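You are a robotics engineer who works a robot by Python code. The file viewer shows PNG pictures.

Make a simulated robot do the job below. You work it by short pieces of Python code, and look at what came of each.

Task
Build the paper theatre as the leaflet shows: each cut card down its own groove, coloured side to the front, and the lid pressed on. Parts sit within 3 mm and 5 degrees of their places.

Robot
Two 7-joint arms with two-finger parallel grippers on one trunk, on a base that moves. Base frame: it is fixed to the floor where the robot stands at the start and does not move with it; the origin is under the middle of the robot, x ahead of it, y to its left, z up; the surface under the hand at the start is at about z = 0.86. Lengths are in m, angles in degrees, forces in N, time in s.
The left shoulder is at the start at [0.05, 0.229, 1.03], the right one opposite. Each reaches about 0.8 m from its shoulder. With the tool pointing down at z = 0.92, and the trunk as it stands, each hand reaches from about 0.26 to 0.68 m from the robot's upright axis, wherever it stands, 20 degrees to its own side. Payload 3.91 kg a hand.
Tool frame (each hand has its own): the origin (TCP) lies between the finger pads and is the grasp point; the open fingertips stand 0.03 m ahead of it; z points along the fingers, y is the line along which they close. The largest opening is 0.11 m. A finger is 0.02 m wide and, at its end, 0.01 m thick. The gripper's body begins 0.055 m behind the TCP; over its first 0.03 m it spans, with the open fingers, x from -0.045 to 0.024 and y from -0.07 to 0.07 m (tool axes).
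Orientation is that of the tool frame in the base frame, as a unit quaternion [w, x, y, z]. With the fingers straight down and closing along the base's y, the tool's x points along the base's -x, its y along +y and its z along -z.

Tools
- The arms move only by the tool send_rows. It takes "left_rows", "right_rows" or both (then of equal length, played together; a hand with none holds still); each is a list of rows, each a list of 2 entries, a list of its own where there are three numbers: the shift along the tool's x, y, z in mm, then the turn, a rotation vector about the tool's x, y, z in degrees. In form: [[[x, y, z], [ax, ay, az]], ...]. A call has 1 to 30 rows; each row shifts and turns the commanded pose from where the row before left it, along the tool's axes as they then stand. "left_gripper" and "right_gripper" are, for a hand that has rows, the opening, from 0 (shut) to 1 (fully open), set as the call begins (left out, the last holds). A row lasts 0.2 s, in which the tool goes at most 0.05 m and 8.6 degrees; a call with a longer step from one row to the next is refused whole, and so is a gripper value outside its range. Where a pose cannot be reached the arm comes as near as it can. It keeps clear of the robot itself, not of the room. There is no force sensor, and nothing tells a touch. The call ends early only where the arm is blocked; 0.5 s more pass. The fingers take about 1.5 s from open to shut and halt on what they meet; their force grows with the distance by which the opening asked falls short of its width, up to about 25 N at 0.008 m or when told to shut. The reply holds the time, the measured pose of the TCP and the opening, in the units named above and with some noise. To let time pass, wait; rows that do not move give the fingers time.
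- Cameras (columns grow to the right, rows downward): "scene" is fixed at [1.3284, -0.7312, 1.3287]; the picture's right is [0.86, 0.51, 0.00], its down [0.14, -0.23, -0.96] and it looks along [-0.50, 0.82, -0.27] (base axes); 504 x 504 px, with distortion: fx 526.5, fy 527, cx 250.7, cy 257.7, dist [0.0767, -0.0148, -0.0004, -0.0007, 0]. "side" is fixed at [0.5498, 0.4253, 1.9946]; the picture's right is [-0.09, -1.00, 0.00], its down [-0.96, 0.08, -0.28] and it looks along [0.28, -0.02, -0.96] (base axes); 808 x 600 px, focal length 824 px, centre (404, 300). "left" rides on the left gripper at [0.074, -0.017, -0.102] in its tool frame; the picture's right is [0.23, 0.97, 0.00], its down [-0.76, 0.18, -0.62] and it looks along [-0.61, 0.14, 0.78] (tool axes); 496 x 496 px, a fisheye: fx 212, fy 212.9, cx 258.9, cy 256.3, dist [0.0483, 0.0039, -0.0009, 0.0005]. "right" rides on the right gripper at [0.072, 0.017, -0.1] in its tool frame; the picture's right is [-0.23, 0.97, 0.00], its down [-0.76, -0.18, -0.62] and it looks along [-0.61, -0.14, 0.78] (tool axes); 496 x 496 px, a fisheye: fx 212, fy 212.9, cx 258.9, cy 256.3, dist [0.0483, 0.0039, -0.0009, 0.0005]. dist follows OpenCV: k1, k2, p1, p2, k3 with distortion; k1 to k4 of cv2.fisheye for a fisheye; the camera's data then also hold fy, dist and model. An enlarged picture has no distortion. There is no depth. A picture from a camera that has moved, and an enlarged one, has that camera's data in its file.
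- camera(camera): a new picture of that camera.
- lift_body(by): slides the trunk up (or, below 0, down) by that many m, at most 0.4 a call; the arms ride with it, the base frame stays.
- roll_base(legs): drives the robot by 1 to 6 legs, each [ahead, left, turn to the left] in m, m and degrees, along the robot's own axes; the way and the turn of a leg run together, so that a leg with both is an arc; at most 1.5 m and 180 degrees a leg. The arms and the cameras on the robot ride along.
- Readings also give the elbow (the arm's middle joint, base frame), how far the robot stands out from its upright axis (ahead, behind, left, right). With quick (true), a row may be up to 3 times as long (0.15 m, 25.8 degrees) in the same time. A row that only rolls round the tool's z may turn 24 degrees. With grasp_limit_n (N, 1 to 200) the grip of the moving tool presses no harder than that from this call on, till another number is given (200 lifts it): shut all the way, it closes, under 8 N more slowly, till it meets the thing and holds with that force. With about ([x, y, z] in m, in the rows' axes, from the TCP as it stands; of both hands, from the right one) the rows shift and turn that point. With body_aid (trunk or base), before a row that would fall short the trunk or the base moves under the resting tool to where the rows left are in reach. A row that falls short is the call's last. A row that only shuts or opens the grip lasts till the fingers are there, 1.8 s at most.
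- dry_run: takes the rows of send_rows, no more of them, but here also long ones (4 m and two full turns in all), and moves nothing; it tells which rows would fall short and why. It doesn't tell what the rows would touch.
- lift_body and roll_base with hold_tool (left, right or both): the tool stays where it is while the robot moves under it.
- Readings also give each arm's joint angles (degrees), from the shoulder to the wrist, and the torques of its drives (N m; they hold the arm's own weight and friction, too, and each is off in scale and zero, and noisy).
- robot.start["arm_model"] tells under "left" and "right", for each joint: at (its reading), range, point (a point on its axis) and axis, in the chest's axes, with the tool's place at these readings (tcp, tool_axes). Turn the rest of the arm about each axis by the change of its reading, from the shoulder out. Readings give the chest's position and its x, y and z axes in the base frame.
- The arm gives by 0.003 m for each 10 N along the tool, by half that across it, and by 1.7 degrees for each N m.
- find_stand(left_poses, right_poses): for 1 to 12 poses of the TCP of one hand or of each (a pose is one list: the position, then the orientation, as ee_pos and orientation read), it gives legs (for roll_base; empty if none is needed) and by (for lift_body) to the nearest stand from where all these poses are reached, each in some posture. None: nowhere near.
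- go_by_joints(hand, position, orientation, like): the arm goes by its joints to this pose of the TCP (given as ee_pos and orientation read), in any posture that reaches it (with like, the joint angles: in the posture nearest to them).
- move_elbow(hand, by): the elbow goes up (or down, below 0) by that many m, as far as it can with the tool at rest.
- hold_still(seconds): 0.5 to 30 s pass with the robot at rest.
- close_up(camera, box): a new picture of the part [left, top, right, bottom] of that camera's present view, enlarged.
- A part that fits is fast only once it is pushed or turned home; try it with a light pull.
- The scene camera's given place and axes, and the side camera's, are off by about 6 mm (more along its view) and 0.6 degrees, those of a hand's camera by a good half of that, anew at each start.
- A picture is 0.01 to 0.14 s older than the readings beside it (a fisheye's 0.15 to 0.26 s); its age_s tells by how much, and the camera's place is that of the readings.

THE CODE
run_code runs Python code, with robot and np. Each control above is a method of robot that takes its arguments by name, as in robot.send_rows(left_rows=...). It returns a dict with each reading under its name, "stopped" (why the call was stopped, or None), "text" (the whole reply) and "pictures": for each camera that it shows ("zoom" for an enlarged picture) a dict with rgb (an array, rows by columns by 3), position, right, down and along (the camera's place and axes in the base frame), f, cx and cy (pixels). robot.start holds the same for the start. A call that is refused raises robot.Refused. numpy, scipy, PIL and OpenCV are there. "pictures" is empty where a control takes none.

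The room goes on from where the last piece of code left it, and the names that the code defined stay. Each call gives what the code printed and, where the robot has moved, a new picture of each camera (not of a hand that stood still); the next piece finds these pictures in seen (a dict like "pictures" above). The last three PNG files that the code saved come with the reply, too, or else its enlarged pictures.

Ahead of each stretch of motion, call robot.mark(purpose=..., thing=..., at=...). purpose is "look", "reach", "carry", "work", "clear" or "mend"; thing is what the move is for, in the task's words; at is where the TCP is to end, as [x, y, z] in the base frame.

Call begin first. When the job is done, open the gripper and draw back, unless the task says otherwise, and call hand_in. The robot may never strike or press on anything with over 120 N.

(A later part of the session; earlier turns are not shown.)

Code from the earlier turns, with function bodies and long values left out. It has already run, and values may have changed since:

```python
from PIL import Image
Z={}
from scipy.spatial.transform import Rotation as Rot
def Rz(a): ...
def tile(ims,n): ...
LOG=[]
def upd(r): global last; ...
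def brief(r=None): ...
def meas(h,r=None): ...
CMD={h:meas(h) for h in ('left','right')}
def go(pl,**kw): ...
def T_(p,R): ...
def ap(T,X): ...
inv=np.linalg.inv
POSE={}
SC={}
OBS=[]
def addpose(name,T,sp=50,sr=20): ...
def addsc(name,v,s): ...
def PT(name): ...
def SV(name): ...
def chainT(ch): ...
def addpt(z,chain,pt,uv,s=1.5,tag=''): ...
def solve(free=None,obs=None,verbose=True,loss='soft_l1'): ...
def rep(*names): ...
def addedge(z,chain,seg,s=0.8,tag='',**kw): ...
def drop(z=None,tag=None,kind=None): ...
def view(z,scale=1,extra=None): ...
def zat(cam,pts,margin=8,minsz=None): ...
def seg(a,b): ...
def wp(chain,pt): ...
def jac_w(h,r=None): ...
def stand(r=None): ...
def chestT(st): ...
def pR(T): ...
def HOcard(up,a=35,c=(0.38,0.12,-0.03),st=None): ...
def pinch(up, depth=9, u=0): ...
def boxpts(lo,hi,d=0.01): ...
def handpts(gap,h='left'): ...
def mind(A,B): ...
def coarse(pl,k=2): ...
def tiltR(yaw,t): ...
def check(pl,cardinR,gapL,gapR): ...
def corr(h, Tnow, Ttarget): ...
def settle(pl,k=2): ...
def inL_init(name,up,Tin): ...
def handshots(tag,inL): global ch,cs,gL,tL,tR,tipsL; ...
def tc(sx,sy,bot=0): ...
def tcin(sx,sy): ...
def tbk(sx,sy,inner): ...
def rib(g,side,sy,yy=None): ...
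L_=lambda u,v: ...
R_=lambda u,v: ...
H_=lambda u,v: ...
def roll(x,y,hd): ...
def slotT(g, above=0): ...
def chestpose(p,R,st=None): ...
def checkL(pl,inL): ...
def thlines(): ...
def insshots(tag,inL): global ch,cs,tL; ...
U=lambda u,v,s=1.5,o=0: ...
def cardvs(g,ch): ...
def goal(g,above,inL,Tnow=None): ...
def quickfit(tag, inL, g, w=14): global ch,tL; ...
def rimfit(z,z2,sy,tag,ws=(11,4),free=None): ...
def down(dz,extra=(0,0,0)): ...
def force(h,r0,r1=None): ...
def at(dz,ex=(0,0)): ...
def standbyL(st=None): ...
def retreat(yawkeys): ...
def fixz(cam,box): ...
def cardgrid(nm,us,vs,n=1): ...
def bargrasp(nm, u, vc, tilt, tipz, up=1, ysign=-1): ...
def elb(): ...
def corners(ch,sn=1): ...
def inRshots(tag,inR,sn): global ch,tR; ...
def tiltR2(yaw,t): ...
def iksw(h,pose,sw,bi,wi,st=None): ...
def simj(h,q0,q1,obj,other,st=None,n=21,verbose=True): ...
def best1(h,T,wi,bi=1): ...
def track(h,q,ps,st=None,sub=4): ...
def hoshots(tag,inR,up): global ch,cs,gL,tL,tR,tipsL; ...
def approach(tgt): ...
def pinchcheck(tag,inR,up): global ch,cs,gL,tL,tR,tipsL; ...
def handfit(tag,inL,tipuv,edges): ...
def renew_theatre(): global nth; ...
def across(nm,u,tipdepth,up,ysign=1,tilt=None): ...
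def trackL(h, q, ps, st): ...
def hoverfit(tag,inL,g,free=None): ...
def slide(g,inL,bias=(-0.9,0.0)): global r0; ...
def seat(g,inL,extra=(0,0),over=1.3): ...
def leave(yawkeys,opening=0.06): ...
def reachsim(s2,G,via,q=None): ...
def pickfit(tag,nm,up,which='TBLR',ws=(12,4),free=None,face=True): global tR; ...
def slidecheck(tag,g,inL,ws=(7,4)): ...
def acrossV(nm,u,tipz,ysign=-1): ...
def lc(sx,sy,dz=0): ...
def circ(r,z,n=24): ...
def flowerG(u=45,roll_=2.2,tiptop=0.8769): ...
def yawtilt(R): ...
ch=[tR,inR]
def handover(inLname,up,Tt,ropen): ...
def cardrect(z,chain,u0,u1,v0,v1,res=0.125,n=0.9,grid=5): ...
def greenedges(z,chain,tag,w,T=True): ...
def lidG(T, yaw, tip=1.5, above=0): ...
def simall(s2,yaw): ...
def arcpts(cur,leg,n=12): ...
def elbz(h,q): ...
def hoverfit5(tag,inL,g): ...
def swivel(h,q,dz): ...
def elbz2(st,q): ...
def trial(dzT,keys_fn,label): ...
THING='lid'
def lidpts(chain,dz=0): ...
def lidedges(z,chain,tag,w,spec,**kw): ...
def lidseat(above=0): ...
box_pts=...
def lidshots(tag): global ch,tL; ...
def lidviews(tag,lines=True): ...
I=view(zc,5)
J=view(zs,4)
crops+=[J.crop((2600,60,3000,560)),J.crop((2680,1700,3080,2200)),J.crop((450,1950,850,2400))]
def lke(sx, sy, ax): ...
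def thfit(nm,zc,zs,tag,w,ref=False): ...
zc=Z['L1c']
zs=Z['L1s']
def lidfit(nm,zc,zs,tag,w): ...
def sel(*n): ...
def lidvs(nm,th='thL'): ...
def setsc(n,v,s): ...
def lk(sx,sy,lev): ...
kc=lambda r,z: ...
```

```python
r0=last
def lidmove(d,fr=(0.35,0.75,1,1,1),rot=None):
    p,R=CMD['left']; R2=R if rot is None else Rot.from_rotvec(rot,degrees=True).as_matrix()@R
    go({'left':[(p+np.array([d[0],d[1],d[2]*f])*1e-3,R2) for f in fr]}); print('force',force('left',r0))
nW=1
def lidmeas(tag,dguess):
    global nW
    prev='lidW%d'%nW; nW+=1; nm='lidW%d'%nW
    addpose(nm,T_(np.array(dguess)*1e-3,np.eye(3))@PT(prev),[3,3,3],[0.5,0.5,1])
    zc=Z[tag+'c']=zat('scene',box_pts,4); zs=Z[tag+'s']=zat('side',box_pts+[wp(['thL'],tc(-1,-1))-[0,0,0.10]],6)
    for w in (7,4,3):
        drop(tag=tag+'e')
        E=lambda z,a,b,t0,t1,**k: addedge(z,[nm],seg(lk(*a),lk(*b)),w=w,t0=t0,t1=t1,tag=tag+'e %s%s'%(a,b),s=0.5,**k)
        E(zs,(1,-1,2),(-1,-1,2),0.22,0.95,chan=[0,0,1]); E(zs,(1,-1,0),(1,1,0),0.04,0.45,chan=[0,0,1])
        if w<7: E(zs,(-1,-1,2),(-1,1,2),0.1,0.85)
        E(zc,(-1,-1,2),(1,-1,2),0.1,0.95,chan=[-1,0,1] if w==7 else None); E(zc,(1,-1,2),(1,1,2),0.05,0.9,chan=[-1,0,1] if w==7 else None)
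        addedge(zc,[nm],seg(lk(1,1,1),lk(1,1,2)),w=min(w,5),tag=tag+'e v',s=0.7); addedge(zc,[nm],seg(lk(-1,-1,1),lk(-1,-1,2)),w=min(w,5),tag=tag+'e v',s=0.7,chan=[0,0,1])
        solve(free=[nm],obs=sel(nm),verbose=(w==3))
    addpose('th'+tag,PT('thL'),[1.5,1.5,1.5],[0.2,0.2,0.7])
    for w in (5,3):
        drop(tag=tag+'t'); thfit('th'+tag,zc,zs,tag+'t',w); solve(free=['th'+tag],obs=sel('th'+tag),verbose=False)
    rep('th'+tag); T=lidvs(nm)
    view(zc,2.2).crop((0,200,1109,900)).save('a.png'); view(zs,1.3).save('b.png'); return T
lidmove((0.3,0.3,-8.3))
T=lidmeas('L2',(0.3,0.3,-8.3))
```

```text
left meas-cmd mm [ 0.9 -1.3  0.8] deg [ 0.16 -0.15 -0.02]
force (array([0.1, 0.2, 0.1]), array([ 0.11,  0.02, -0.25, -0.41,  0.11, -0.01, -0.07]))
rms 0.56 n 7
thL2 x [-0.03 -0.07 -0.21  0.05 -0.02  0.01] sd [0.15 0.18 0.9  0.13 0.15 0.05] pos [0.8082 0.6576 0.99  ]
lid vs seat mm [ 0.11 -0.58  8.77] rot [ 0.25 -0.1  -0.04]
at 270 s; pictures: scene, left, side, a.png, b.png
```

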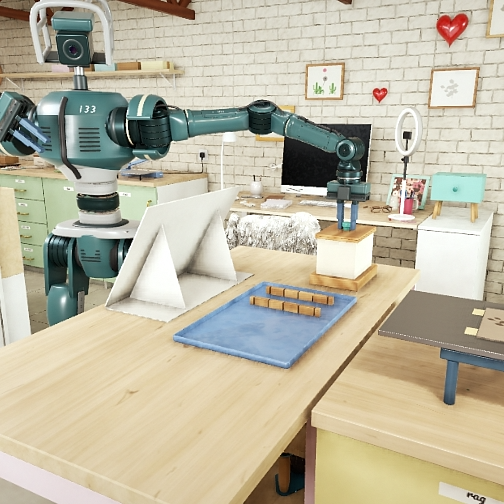

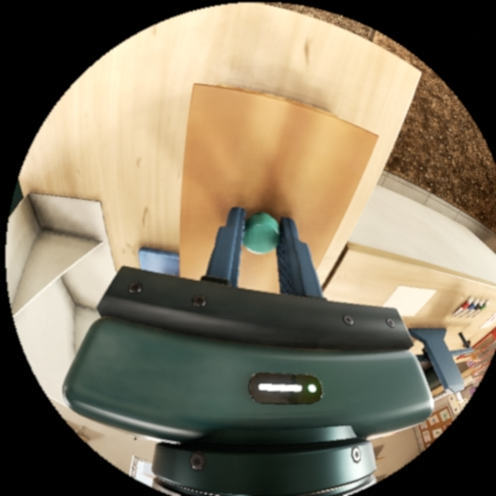

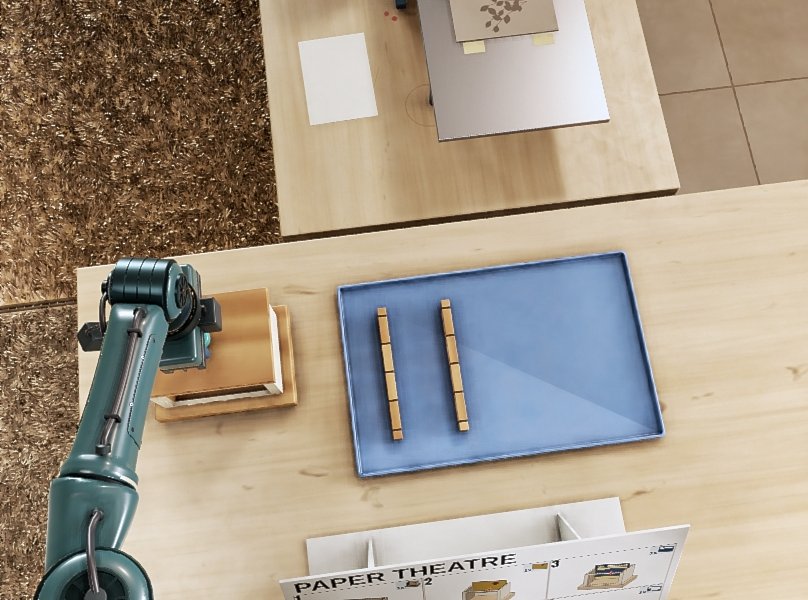

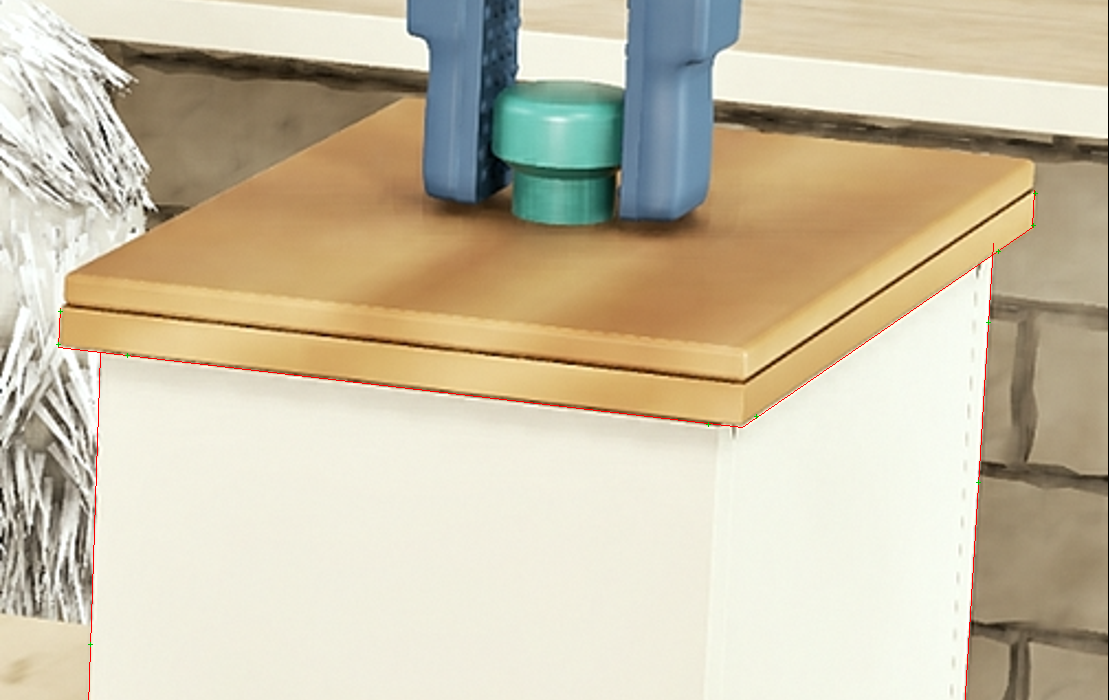

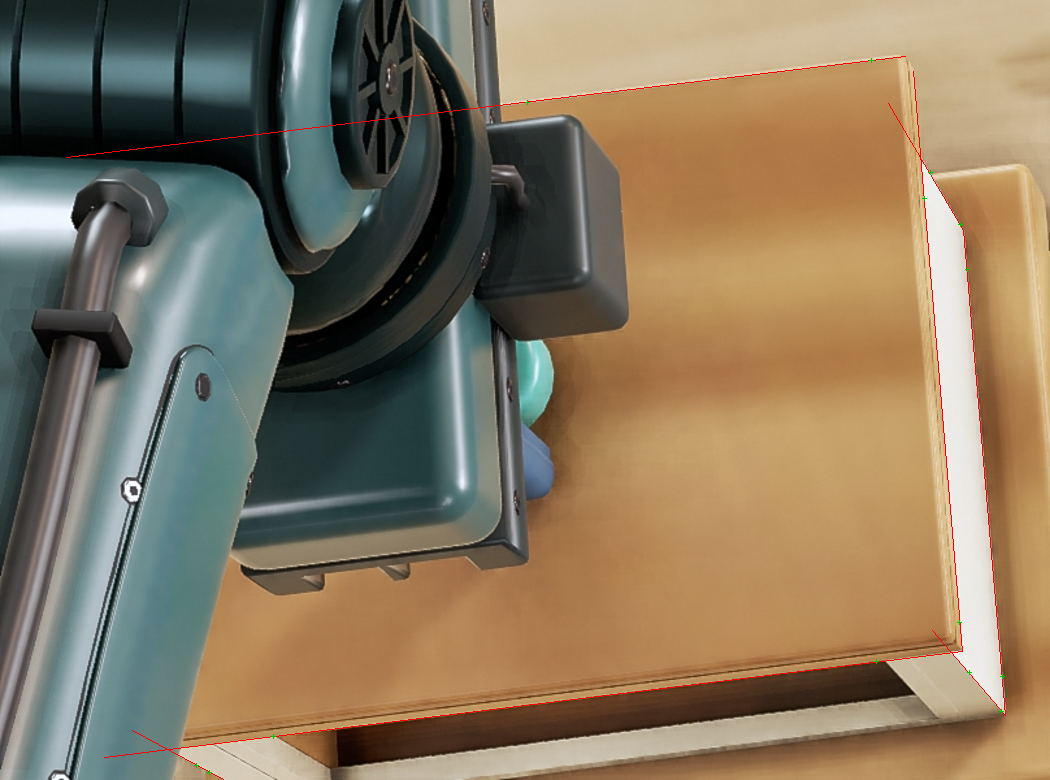

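```python
lidmove((-0.05,0.55,-5.5),fr=(0.1,0.4,0.7,1,1,1))
T=lidmeas('L3',(-0.05,0.55,-5.2))
```

```text
left meas-cmd mm [-0.6 -0.   0.8] deg [ 0.16 -0.31 -0.02]
force (array([ 3.1, -0.5,  4.2]), array([-0.46,  0.08, -1.92,  0.23,  0.05, -0.59, -0.06]))
rms 0.39 n 7
thL3 x [-0.03 -0.07 -0.19  0.05 -0.01  0.01] sd [0.15 0.18 0.9  0.13 0.15 0.05] pos [0.8082 0.6576 0.99  ]
lid vs seat mm [-0.67  0.58  4.87] rot [-0.32 -0.47 -0.01]
at 271 s; pictures: scene, left, side, a.png, b.png
```

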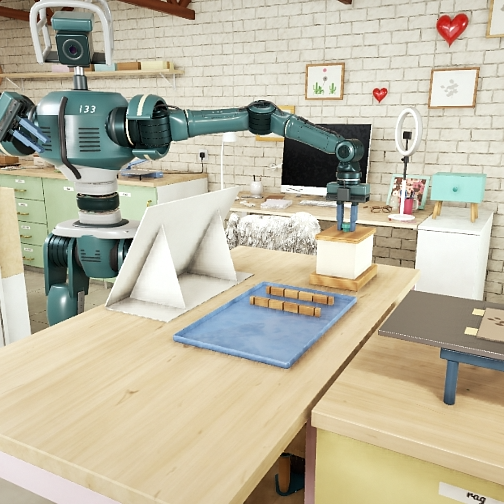

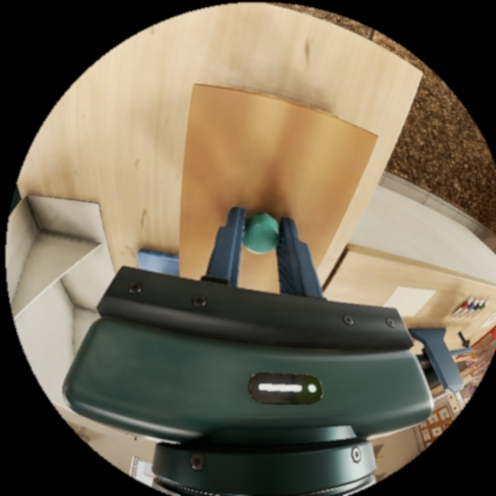

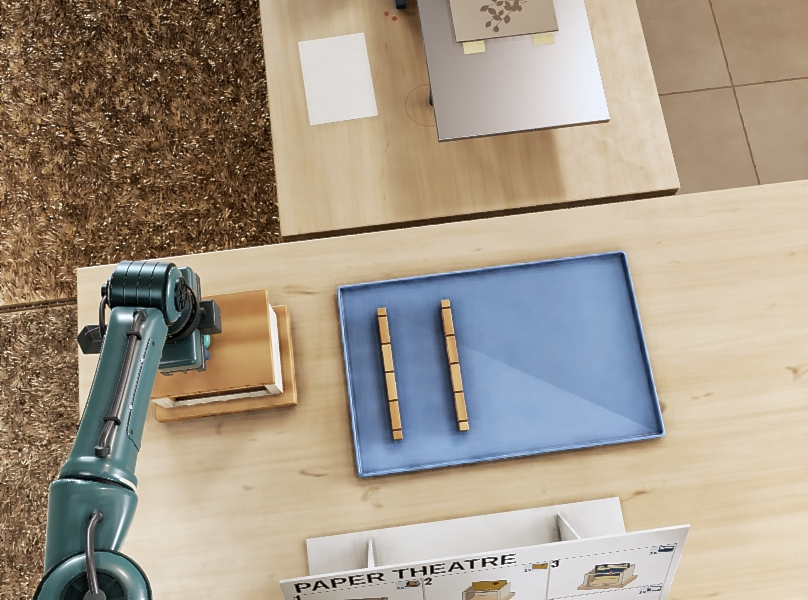

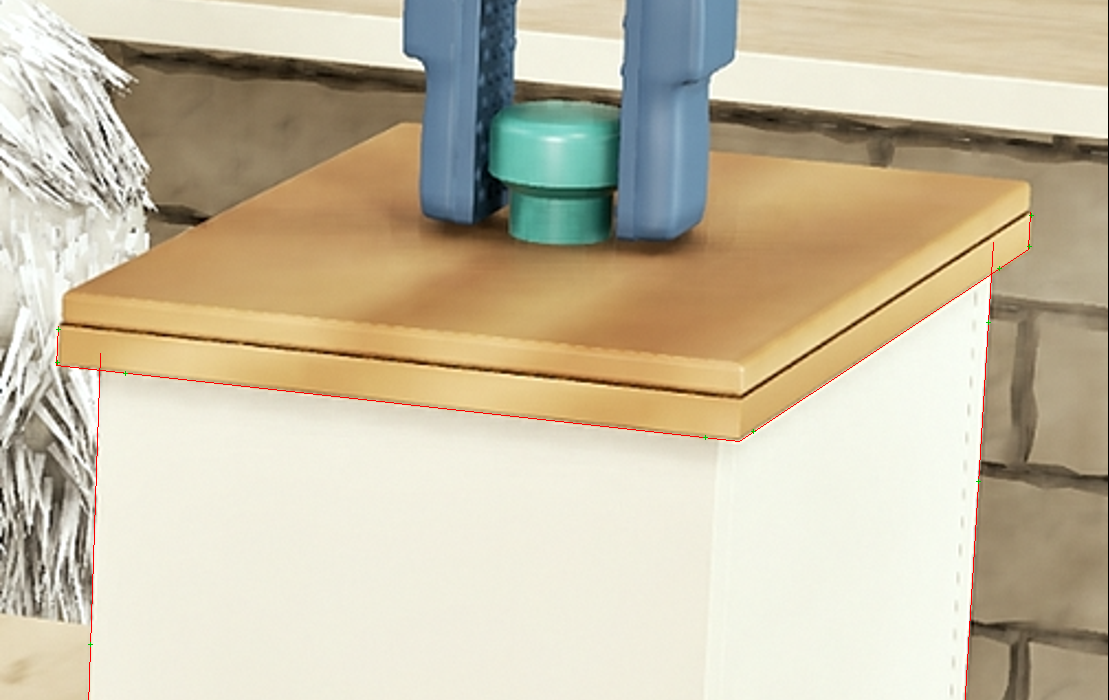

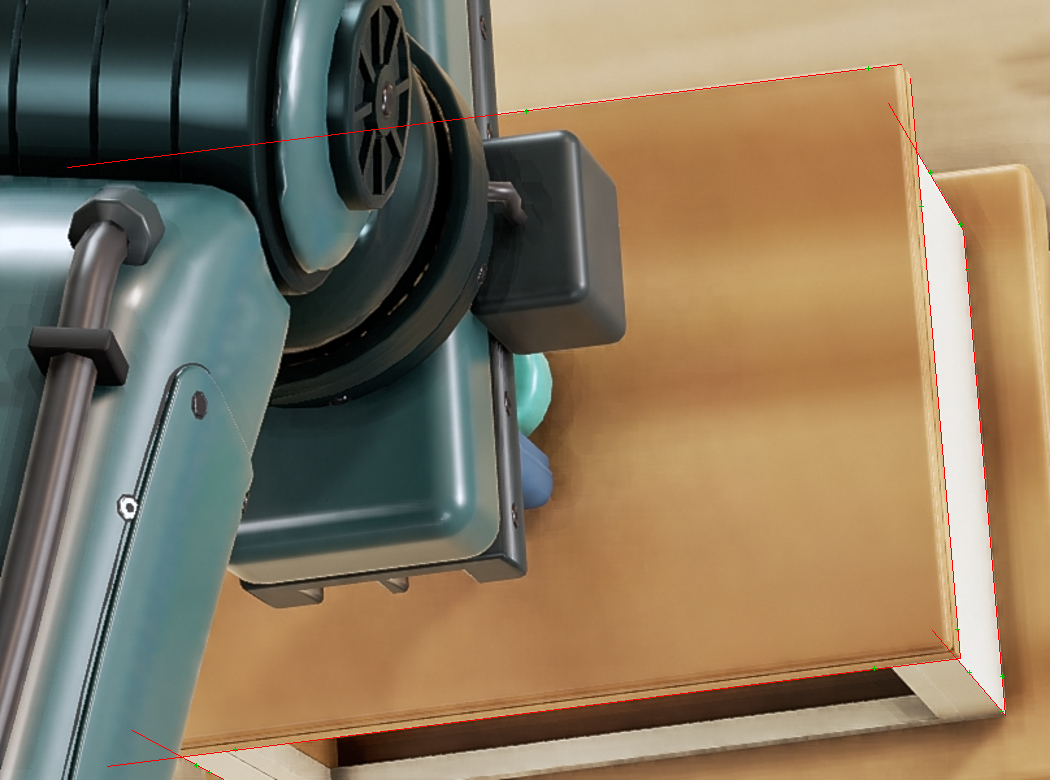

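```python
p,R=CMD['left']
robot.mark(purpose='work',thing=THING,at=(p+[0.0008,-0.0005,-0.0045]).round(3).tolist())
lidmove((0.85,-0.5,-4.2),fr=(0.0,0.25,0.6,1,1,1))
T=lidmeas('L4',(0.6,-0.5,-4.0))
```

```text
left meas-cmd mm [-0.6 -0.   2. ] deg [ 0.4   0.1  -0.02]
force (array([-0.7,  0.9,  5.1]), array([ 0.47, -1.07, -1.01,  0.43,  0.21,  0.17, -0.03]))
rms 0.4 n 7
thL4 x [-0.05 -0.06 -0.23  0.06 -0.01  0.01] sd [0.15 0.18 0.91 0.13 0.15 0.05] pos [0.8082 0.6576 0.9899]
lid vs seat mm [-0.32  0.07  0.99] rot [ 0.01 -0.07 -0.02]
at 272 s; pictures: scene, left, side, a.png, b.png
```

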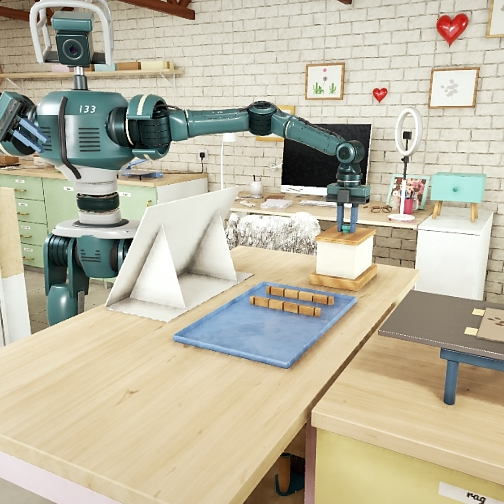

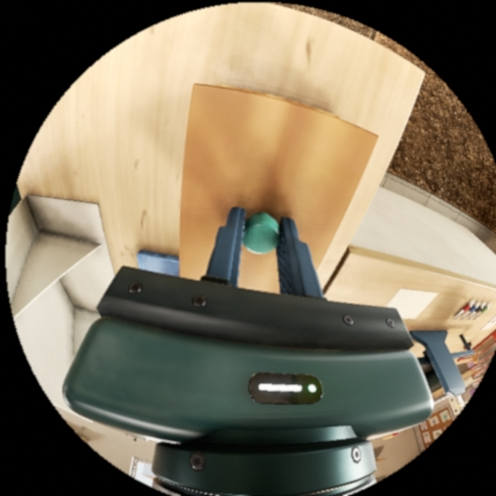

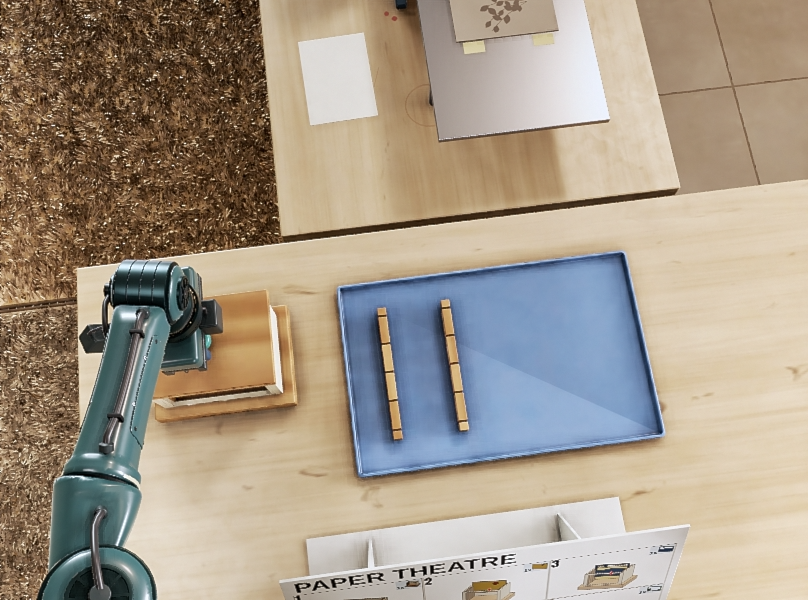

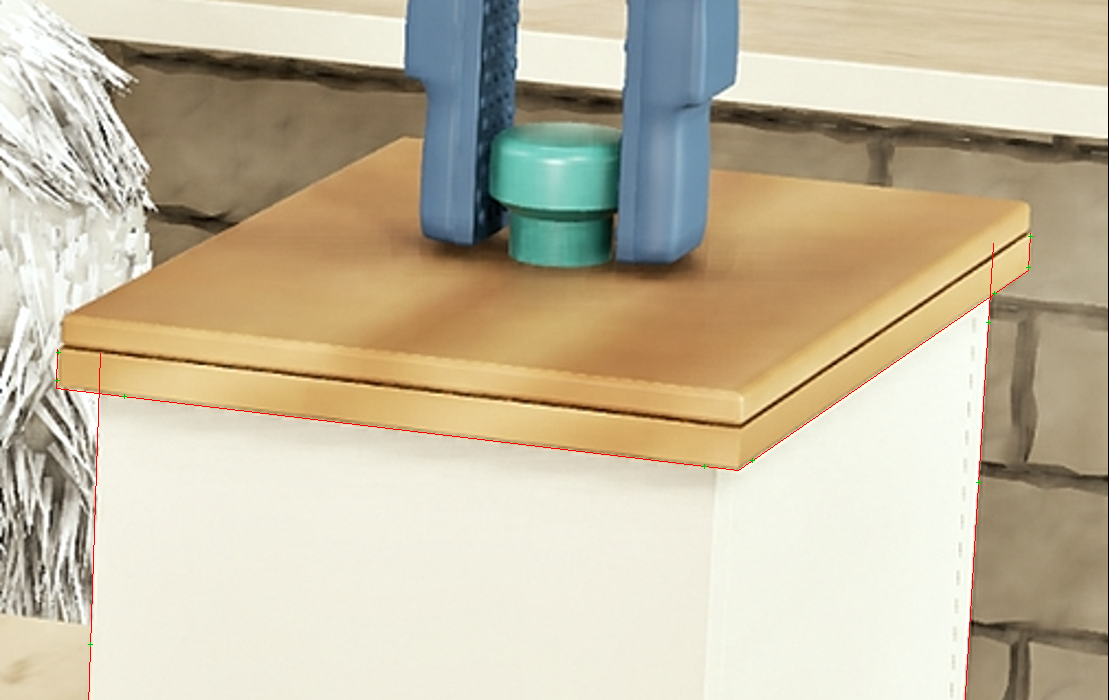

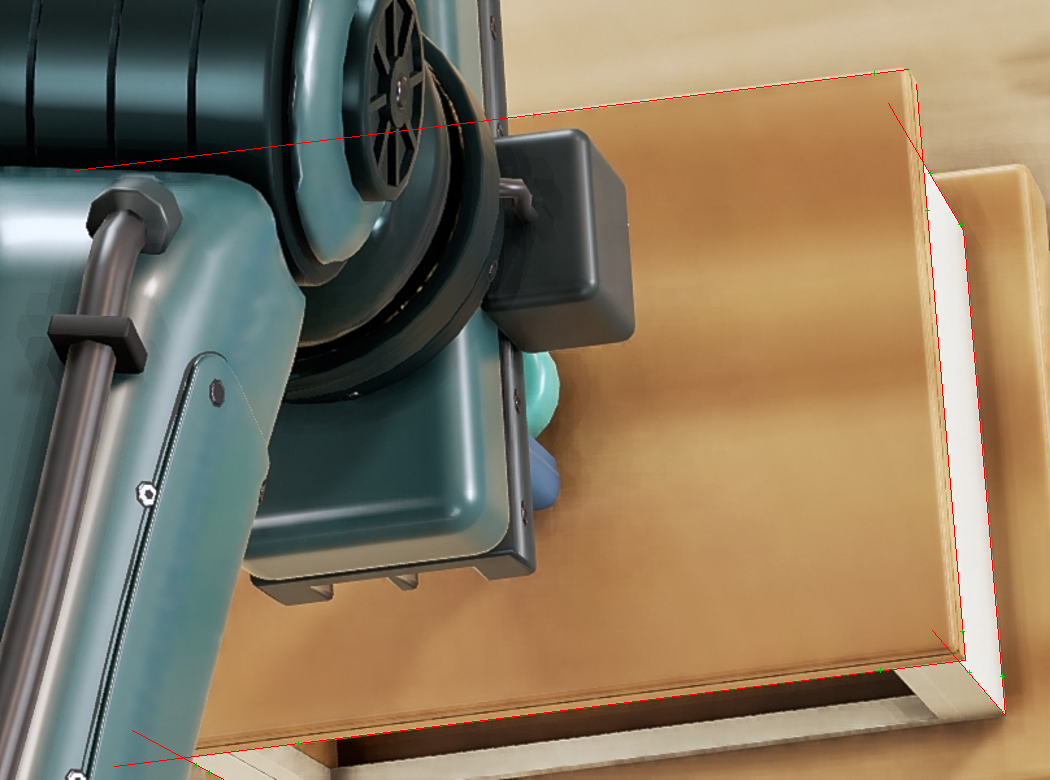

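```python
zc0=CMD['left'][0][2]
lidmove((0,0,-7.0),fr=(0.3,0.6,0.85,1,1,1)); brief()
T=lidmeas('L5',(0,0,-1.0))
```

```text
left meas-cmd mm [0.  0.5 7.7] deg [ 0.16 -0.47 -0.02]
force (array([ 2.1,  0.3, 18.6]), array([ 0.83, -2.98, -5.  ,  1.34,  0.16, -0.46, -0.07]))
t 273.4 stopped None base [0.0599, 0.4338, -69.7] chest [0.0591, 0.4312, 1.2829]
left [0.8096, 0.6586, 1.029] [0.003, 0.692, 0.722, 0.004] gap 0.025 
   q [75.9, 116.0, -103.9, 57.3, 110.3, -71.0, -80.6] elbow [0.5222, 0.6749, 1.3071] tq [-2.51, 2.0, 0.57, -0.33, 0.06, -0.41, 0.04]
right [0.2243, 0.1137, 1.2617] [-0.367, 0.733, -0.512, 0.255] gap 0.0181 
   q [102.9, 37.2, -85.4, 119.1, -66.6, 43.3, 80.0] elbow [-0.2112, 0.0127, 1.3433] tq [11.22, -0.01, 6.21, -1.95, 0.12, -0.8, 0.0]
rms 0.4 n 7
thL5 x [-0.05 -0.06 -0.21  0.06 -0.01  0.01] sd [0.15 0.18 0.9  0.13 0.15 0.05] pos [0.8082 0.6576 0.99  ]
lid vs seat mm [-0.05 -0.08 -0.11] rot [ 0.02 -0.02  0.01]
at 273 s; pictures: scene, side, a.png, b.png
```

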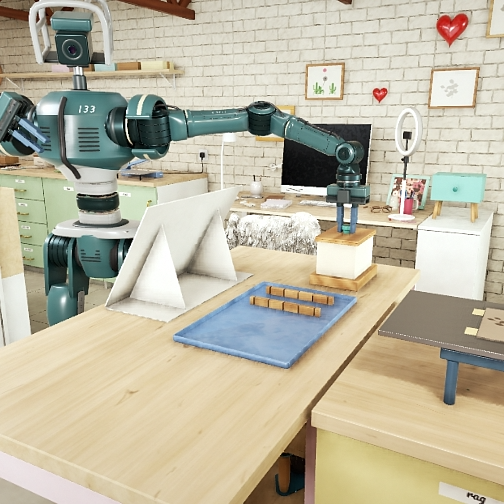

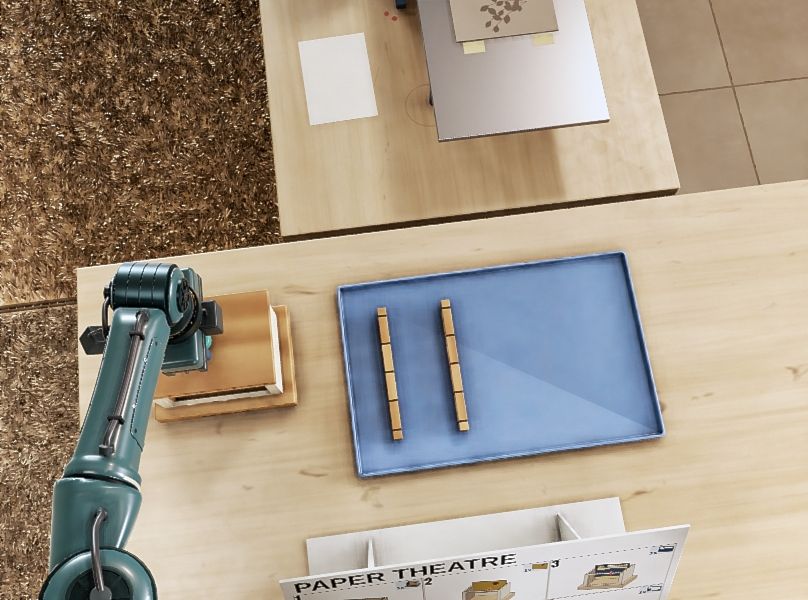

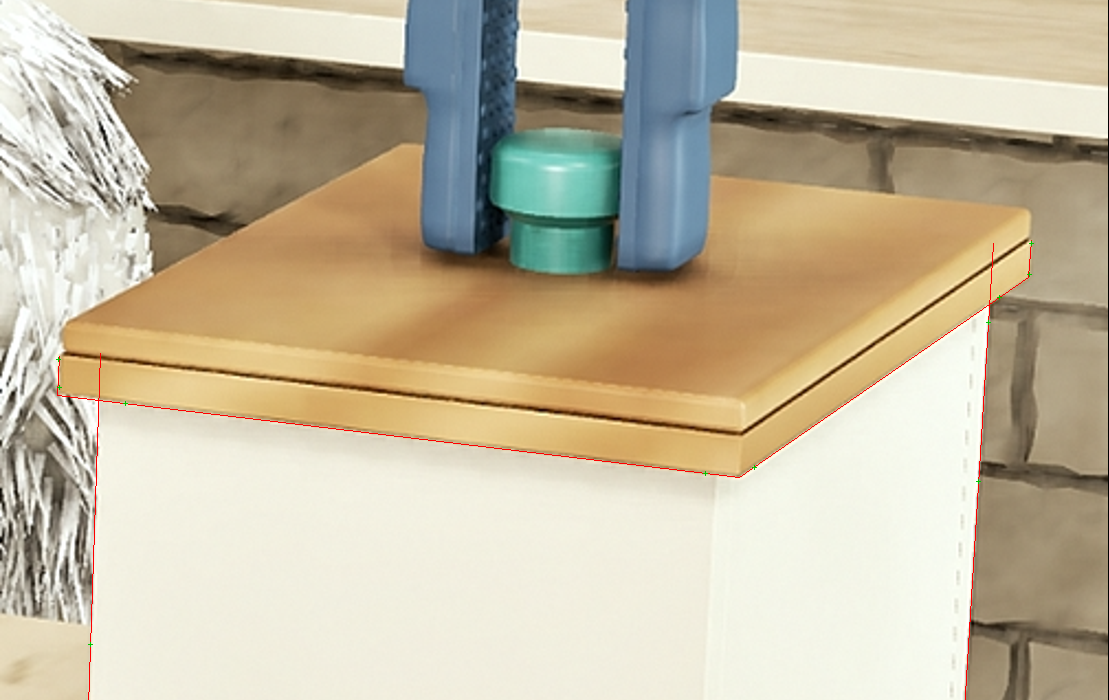

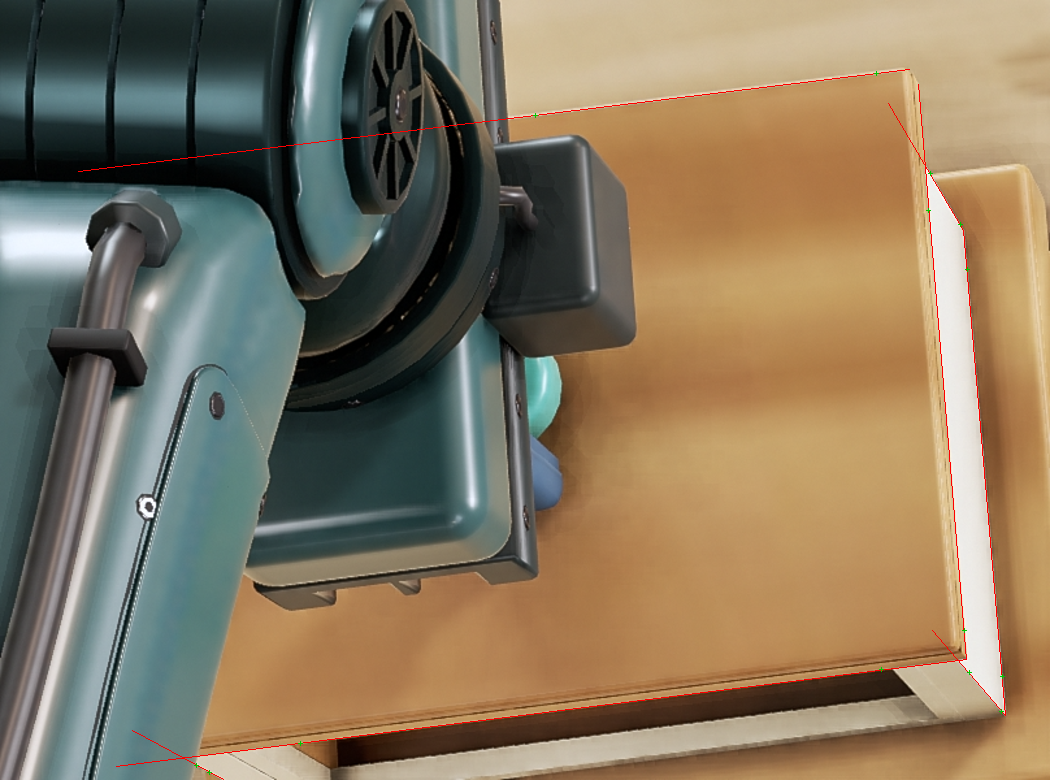

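```python
lidmove((0,0,9.4),fr=(0.3,0.6,0.8,0.93,1,1,1)); brief()
T=lidmeas('L6',(0,0,0.0))
```

```text
left meas-cmd mm [-0.1  1.4 -0.6] deg [-0.09  0.09 -0.02]
force (array([-0.7, -1.3,  2.7]), array([ 0.35, -0.36, -0.97, -0.92, -0.21,  0.08, -0.03]))
t 274.9 stopped None base [0.0599, 0.4338, -69.7] chest [0.0599, 0.4339, 1.282]
left [0.8095, 0.6595, 1.0301] [0.001, 0.692, 0.722, -0.001] gap 0.025 
   q [75.9, 116.0, -103.4, 56.9, 110.5, -72.0, -81.0] elbow [0.5222, 0.6749, 1.3071] tq [-2.99, 4.62, 4.6, -2.59, -0.31, 0.13, 0.08]
right [0.2263, 0.1131, 1.2624] [-0.367, 0.733, -0.513, 0.254] gap 0.0181 
   q [103.0, 37.2, -85.3, 119.0, -66.6, 43.3, 80.0] elbow [-0.213, 0.0099, 1.341] tq [10.62, 0.24, 6.26, -1.84, 0.1, -0.8, -0.02]
rms 0.67 n 7
thL6 x [ 0.13  0.53 -0.2   0.07  0.   -0.09] sd [0.15 0.18 0.9  0.14 0.15 0.05] pos [0.8084 0.6582 0.99  ]
lid vs seat mm [0.28 0.92 1.6 ] rot [-0.04  0.2  -0.03]
at 275 s; pictures: scene, side, a.png, b.png
```

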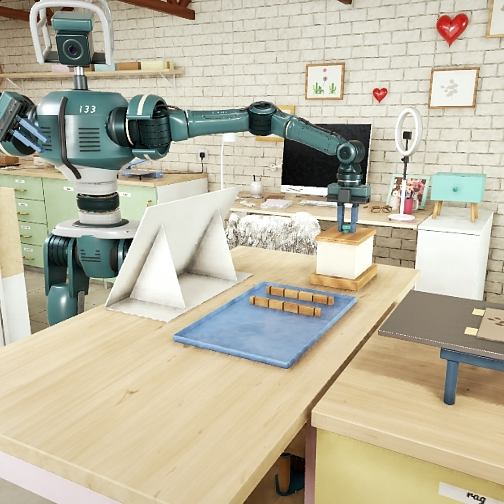

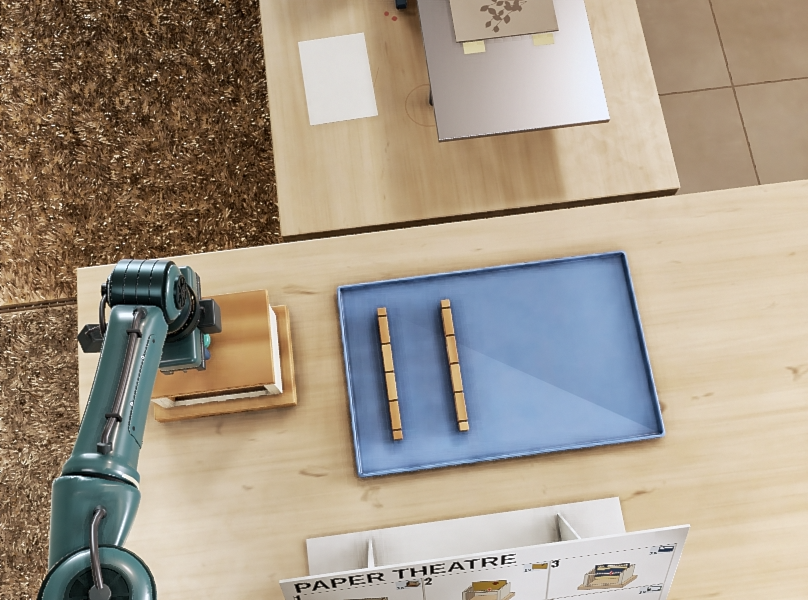

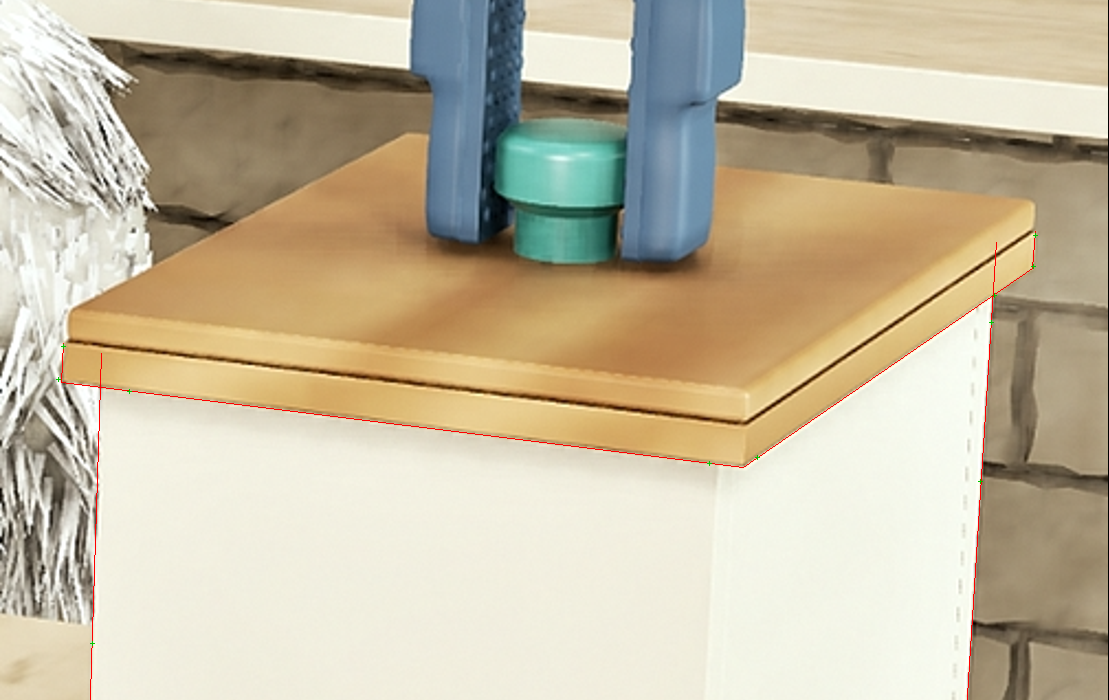

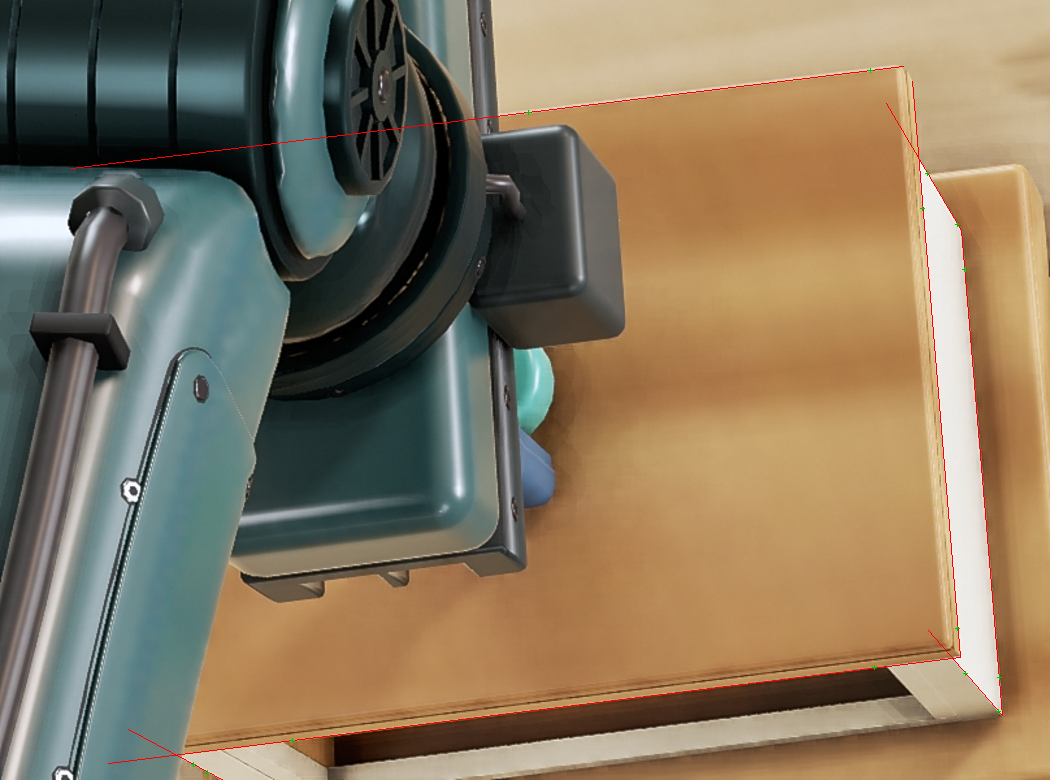

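```python
a=view(Z['L5c'],4); b=view(Z['L6c'],4)
def raw(z,s): I=Image.fromarray(z['rgb']); return I.resize((int(I.width*s),int(I.height*s)),Image.BICUBIC)
a=raw(Z['L5c'],4); b=raw(Z['L6c'],4)
tile([a.crop((1500,600,2016,2016)),b.crop((1500,600,2016,2016))],2).save('a.png')
print([ (i,force('left',r0,LOG[i])[0]) for i in range(len(LOG)-6,len(LOG))])
print(last['text'])
```

```text
[(90, array([0., 0., 0.])), (91, array([0.1, 0.2, 0.1])), (92, array([ 3.1, -0.5,  4.2])), (93, array([-0.7,  0.9,  5.1])), (94, array([ 2.1,  0.3, 18.6])), (95, array([-0.7, -1.3,  2.7]))]
time_s: 274.9
left_ee_pos: [0.8095, 0.6595, 1.0301]
left_orientation: [0.001, 0.692, 0.722, -0.001]
left_finger_gap: 0.025
left_joint angles: [75.9, 116.0, -103.4, 56.9, 110.5, -72.0, -81.0]
left_joint torques: [-2.99, 4.62, 4.6, -2.59, -0.31, 0.13, 0.08]
left_elbow: [0.5222, 0.6749, 1.3071]
right_ee_pos: [0.2263, 0.1131, 1.2624]
right_orientation: [-0.367, 0.733, -0.513, 0.254]
right_finger_gap: 0.0181
right_joint angles: [103.0, 37.2, -85.3, 119.0, -66.6, 43.3, 80.0]
right_joint torques: [10.62, 0.24, 6.26, -1.84, 0.1, -0.8, -0.02]
right_elbow: [-0.213, 0.0099, 1.341]
left joints allow a turn about the tool's z of: [90.0, -270.0]
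trunk travel left (down, up): [-0.499, 0.004]
robot x, y, heading: [0.0599, 0.4338, -69.7]
stands out: [0.458, 0.295, 0.842, 0.46]
chest position: [0.0599, 0.4339, 1.282]
chest axes: [[0.3467, -0.938, -0.0001], [0.938, 0.3467, -0.0001], [0.0001, -0.0001, 1.0]]
at 275 s; pictures: a.png
```

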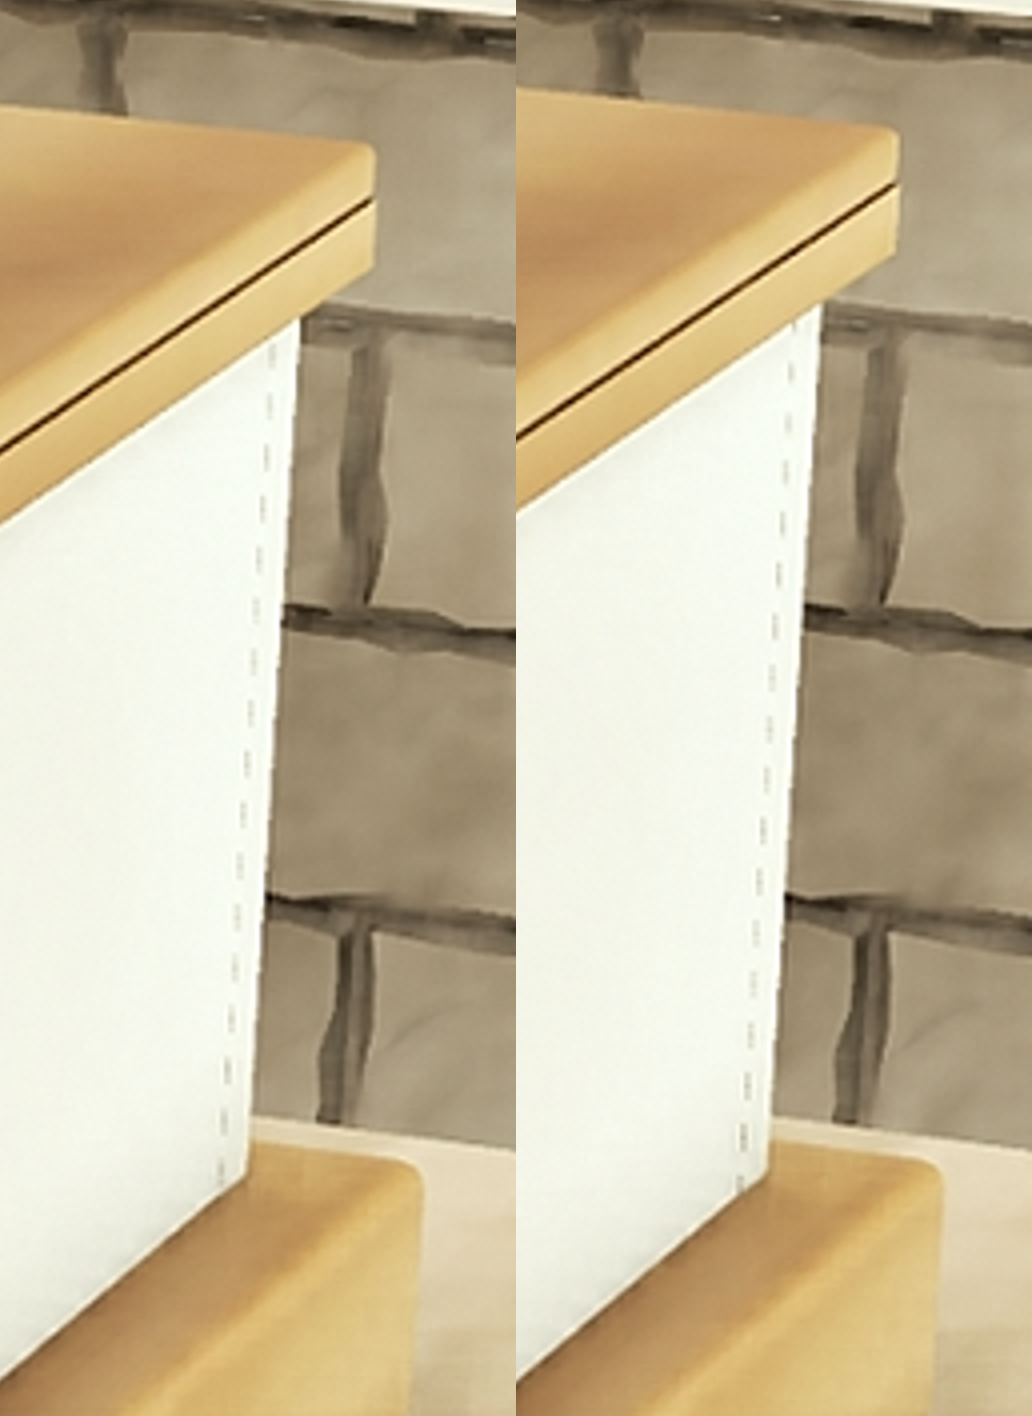

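```python
def avg(n=12):
    rs=[robot.camera(camera='side') for _ in range(n)]
    if 'left_joint torques' not in rs[0]: print(rs[0].keys()); return None
    A=np.array([r['left_joint torques'] for r in rs]); P=np.array([r['left_ee_pos'] for r in rs])
    print('tq mean',A.mean(0).round(2),'sd',A.std(0).round(2),'pos',P.mean(0).round(4),P.std(0).round(4))
    r=dict(rs[-1]); r['left_joint torques']=A.mean(0).tolist(); return r
ra=avg()
if ra: print(force('left',LOG[90],ra),force('left',LOG[91],ra))
J=jac_w('left',last); print((-J[:3].T).round(3))
for i in range(89,len(LOG)): print(i,LOG[i]['left_joint torques'],LOG[i]['left_ee_pos'],LOG[i]['chest position'])
```

```text
dict_keys(['stopped', 'text', 'taken', 'pictures'])
[[-0.087  0.236  0.002]
 [ 0.13  -0.523 -0.134]
 [-0.199  0.23  -0.233]
 [ 0.118  0.325  0.104]
 [ 0.021  0.18  -0.001]
 [-0.189  0.022 -0.   ]
 [ 0.    -0.     0.   ]]
89 [8.5, 7.11, 5.34, 0.21, -0.11, 0.02, 0.12] [0.7312, 0.234, 0.9089] [0.0598, 0.4323, 1.2775]
90 [-3.34, 4.98, 5.57, -1.67, -0.1, 0.05, 0.11] [0.8084, 0.6563, 1.0464] [0.0606, 0.4328, 1.2822]
91 [-3.23, 5.0, 5.32, -2.08, 0.01, 0.04, 0.04] [0.8097, 0.6568, 1.0388] [0.0606, 0.4328, 1.2822]
92 [-3.8, 5.06, 3.65, -1.44, -0.05, -0.54, 0.05] [0.8081, 0.6586, 1.0333] [0.0604, 0.4326, 1.2822]
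93 [-2.87, 3.91, 4.56, -1.24, 0.11, 0.22, 0.08] [0.809, 0.6581, 1.0303] [0.0602, 0.4328, 1.2822]
94 [-2.51, 2.0, 0.57, -0.33, 0.06, -0.41, 0.04] [0.8096, 0.6586, 1.029] [0.0591, 0.4312, 1.2829]
95 [-2.99, 4.62, 4.6, -2.59, -0.31, 0.13, 0.08] [0.8095, 0.6595, 1.0301] [0.0599, 0.4339, 1.282]
at 275 s; pictures: none, as the robot has not moved
```

```python
robot.mark(purpose='mend',thing=THING,at=(CMD['left'][0]+[0,0,0.011]).round(3).tolist())
lidmove((0,-0.3,11.0),fr=(0.25,0.6,0.9,1,1,1))
POSE['thL0']=POSE['thL']; addpose('thL',PT('thL0')@T_([0.00018,0.0006,0],Rz(-0.1)),[1,1,0.05],[0.05,0.05,0.3])
for o in OBS: o['ch']=['thL0' if c=='thL' else c for c in o['ch']]
T=lidmeas('L7',(0,-0.3,11.3))
```

```text
left meas-cmd mm [-0.6  1.1  0.3] deg [-0.01  0.01 -0.02]
force (array([-0.2,  0. ,  0.7]), array([ 0.16,  0.39, -0.37, -0.22,  0.08,  0.05, -0.04]))
rms 1.24 n 7
  big L7e (-1, -1, 2)(1, -1, 2) [-0.1 -1.4]
  big L7e (1, -1, 2)(1, 1, 2) [1.8 0.1]
thL7 x [-0.06 -0.04 -0.19  0.05 -0.01  0.01] sd [0.15 0.18 0.9  0.13 0.15 0.05] pos [0.8084 0.6582 0.99  ]
lid vs seat mm [ 0.24  0.03 12.29] rot [-0.43  0.4   0.11]
at 276 s; pictures: scene, left, side, a.png, b.png
```

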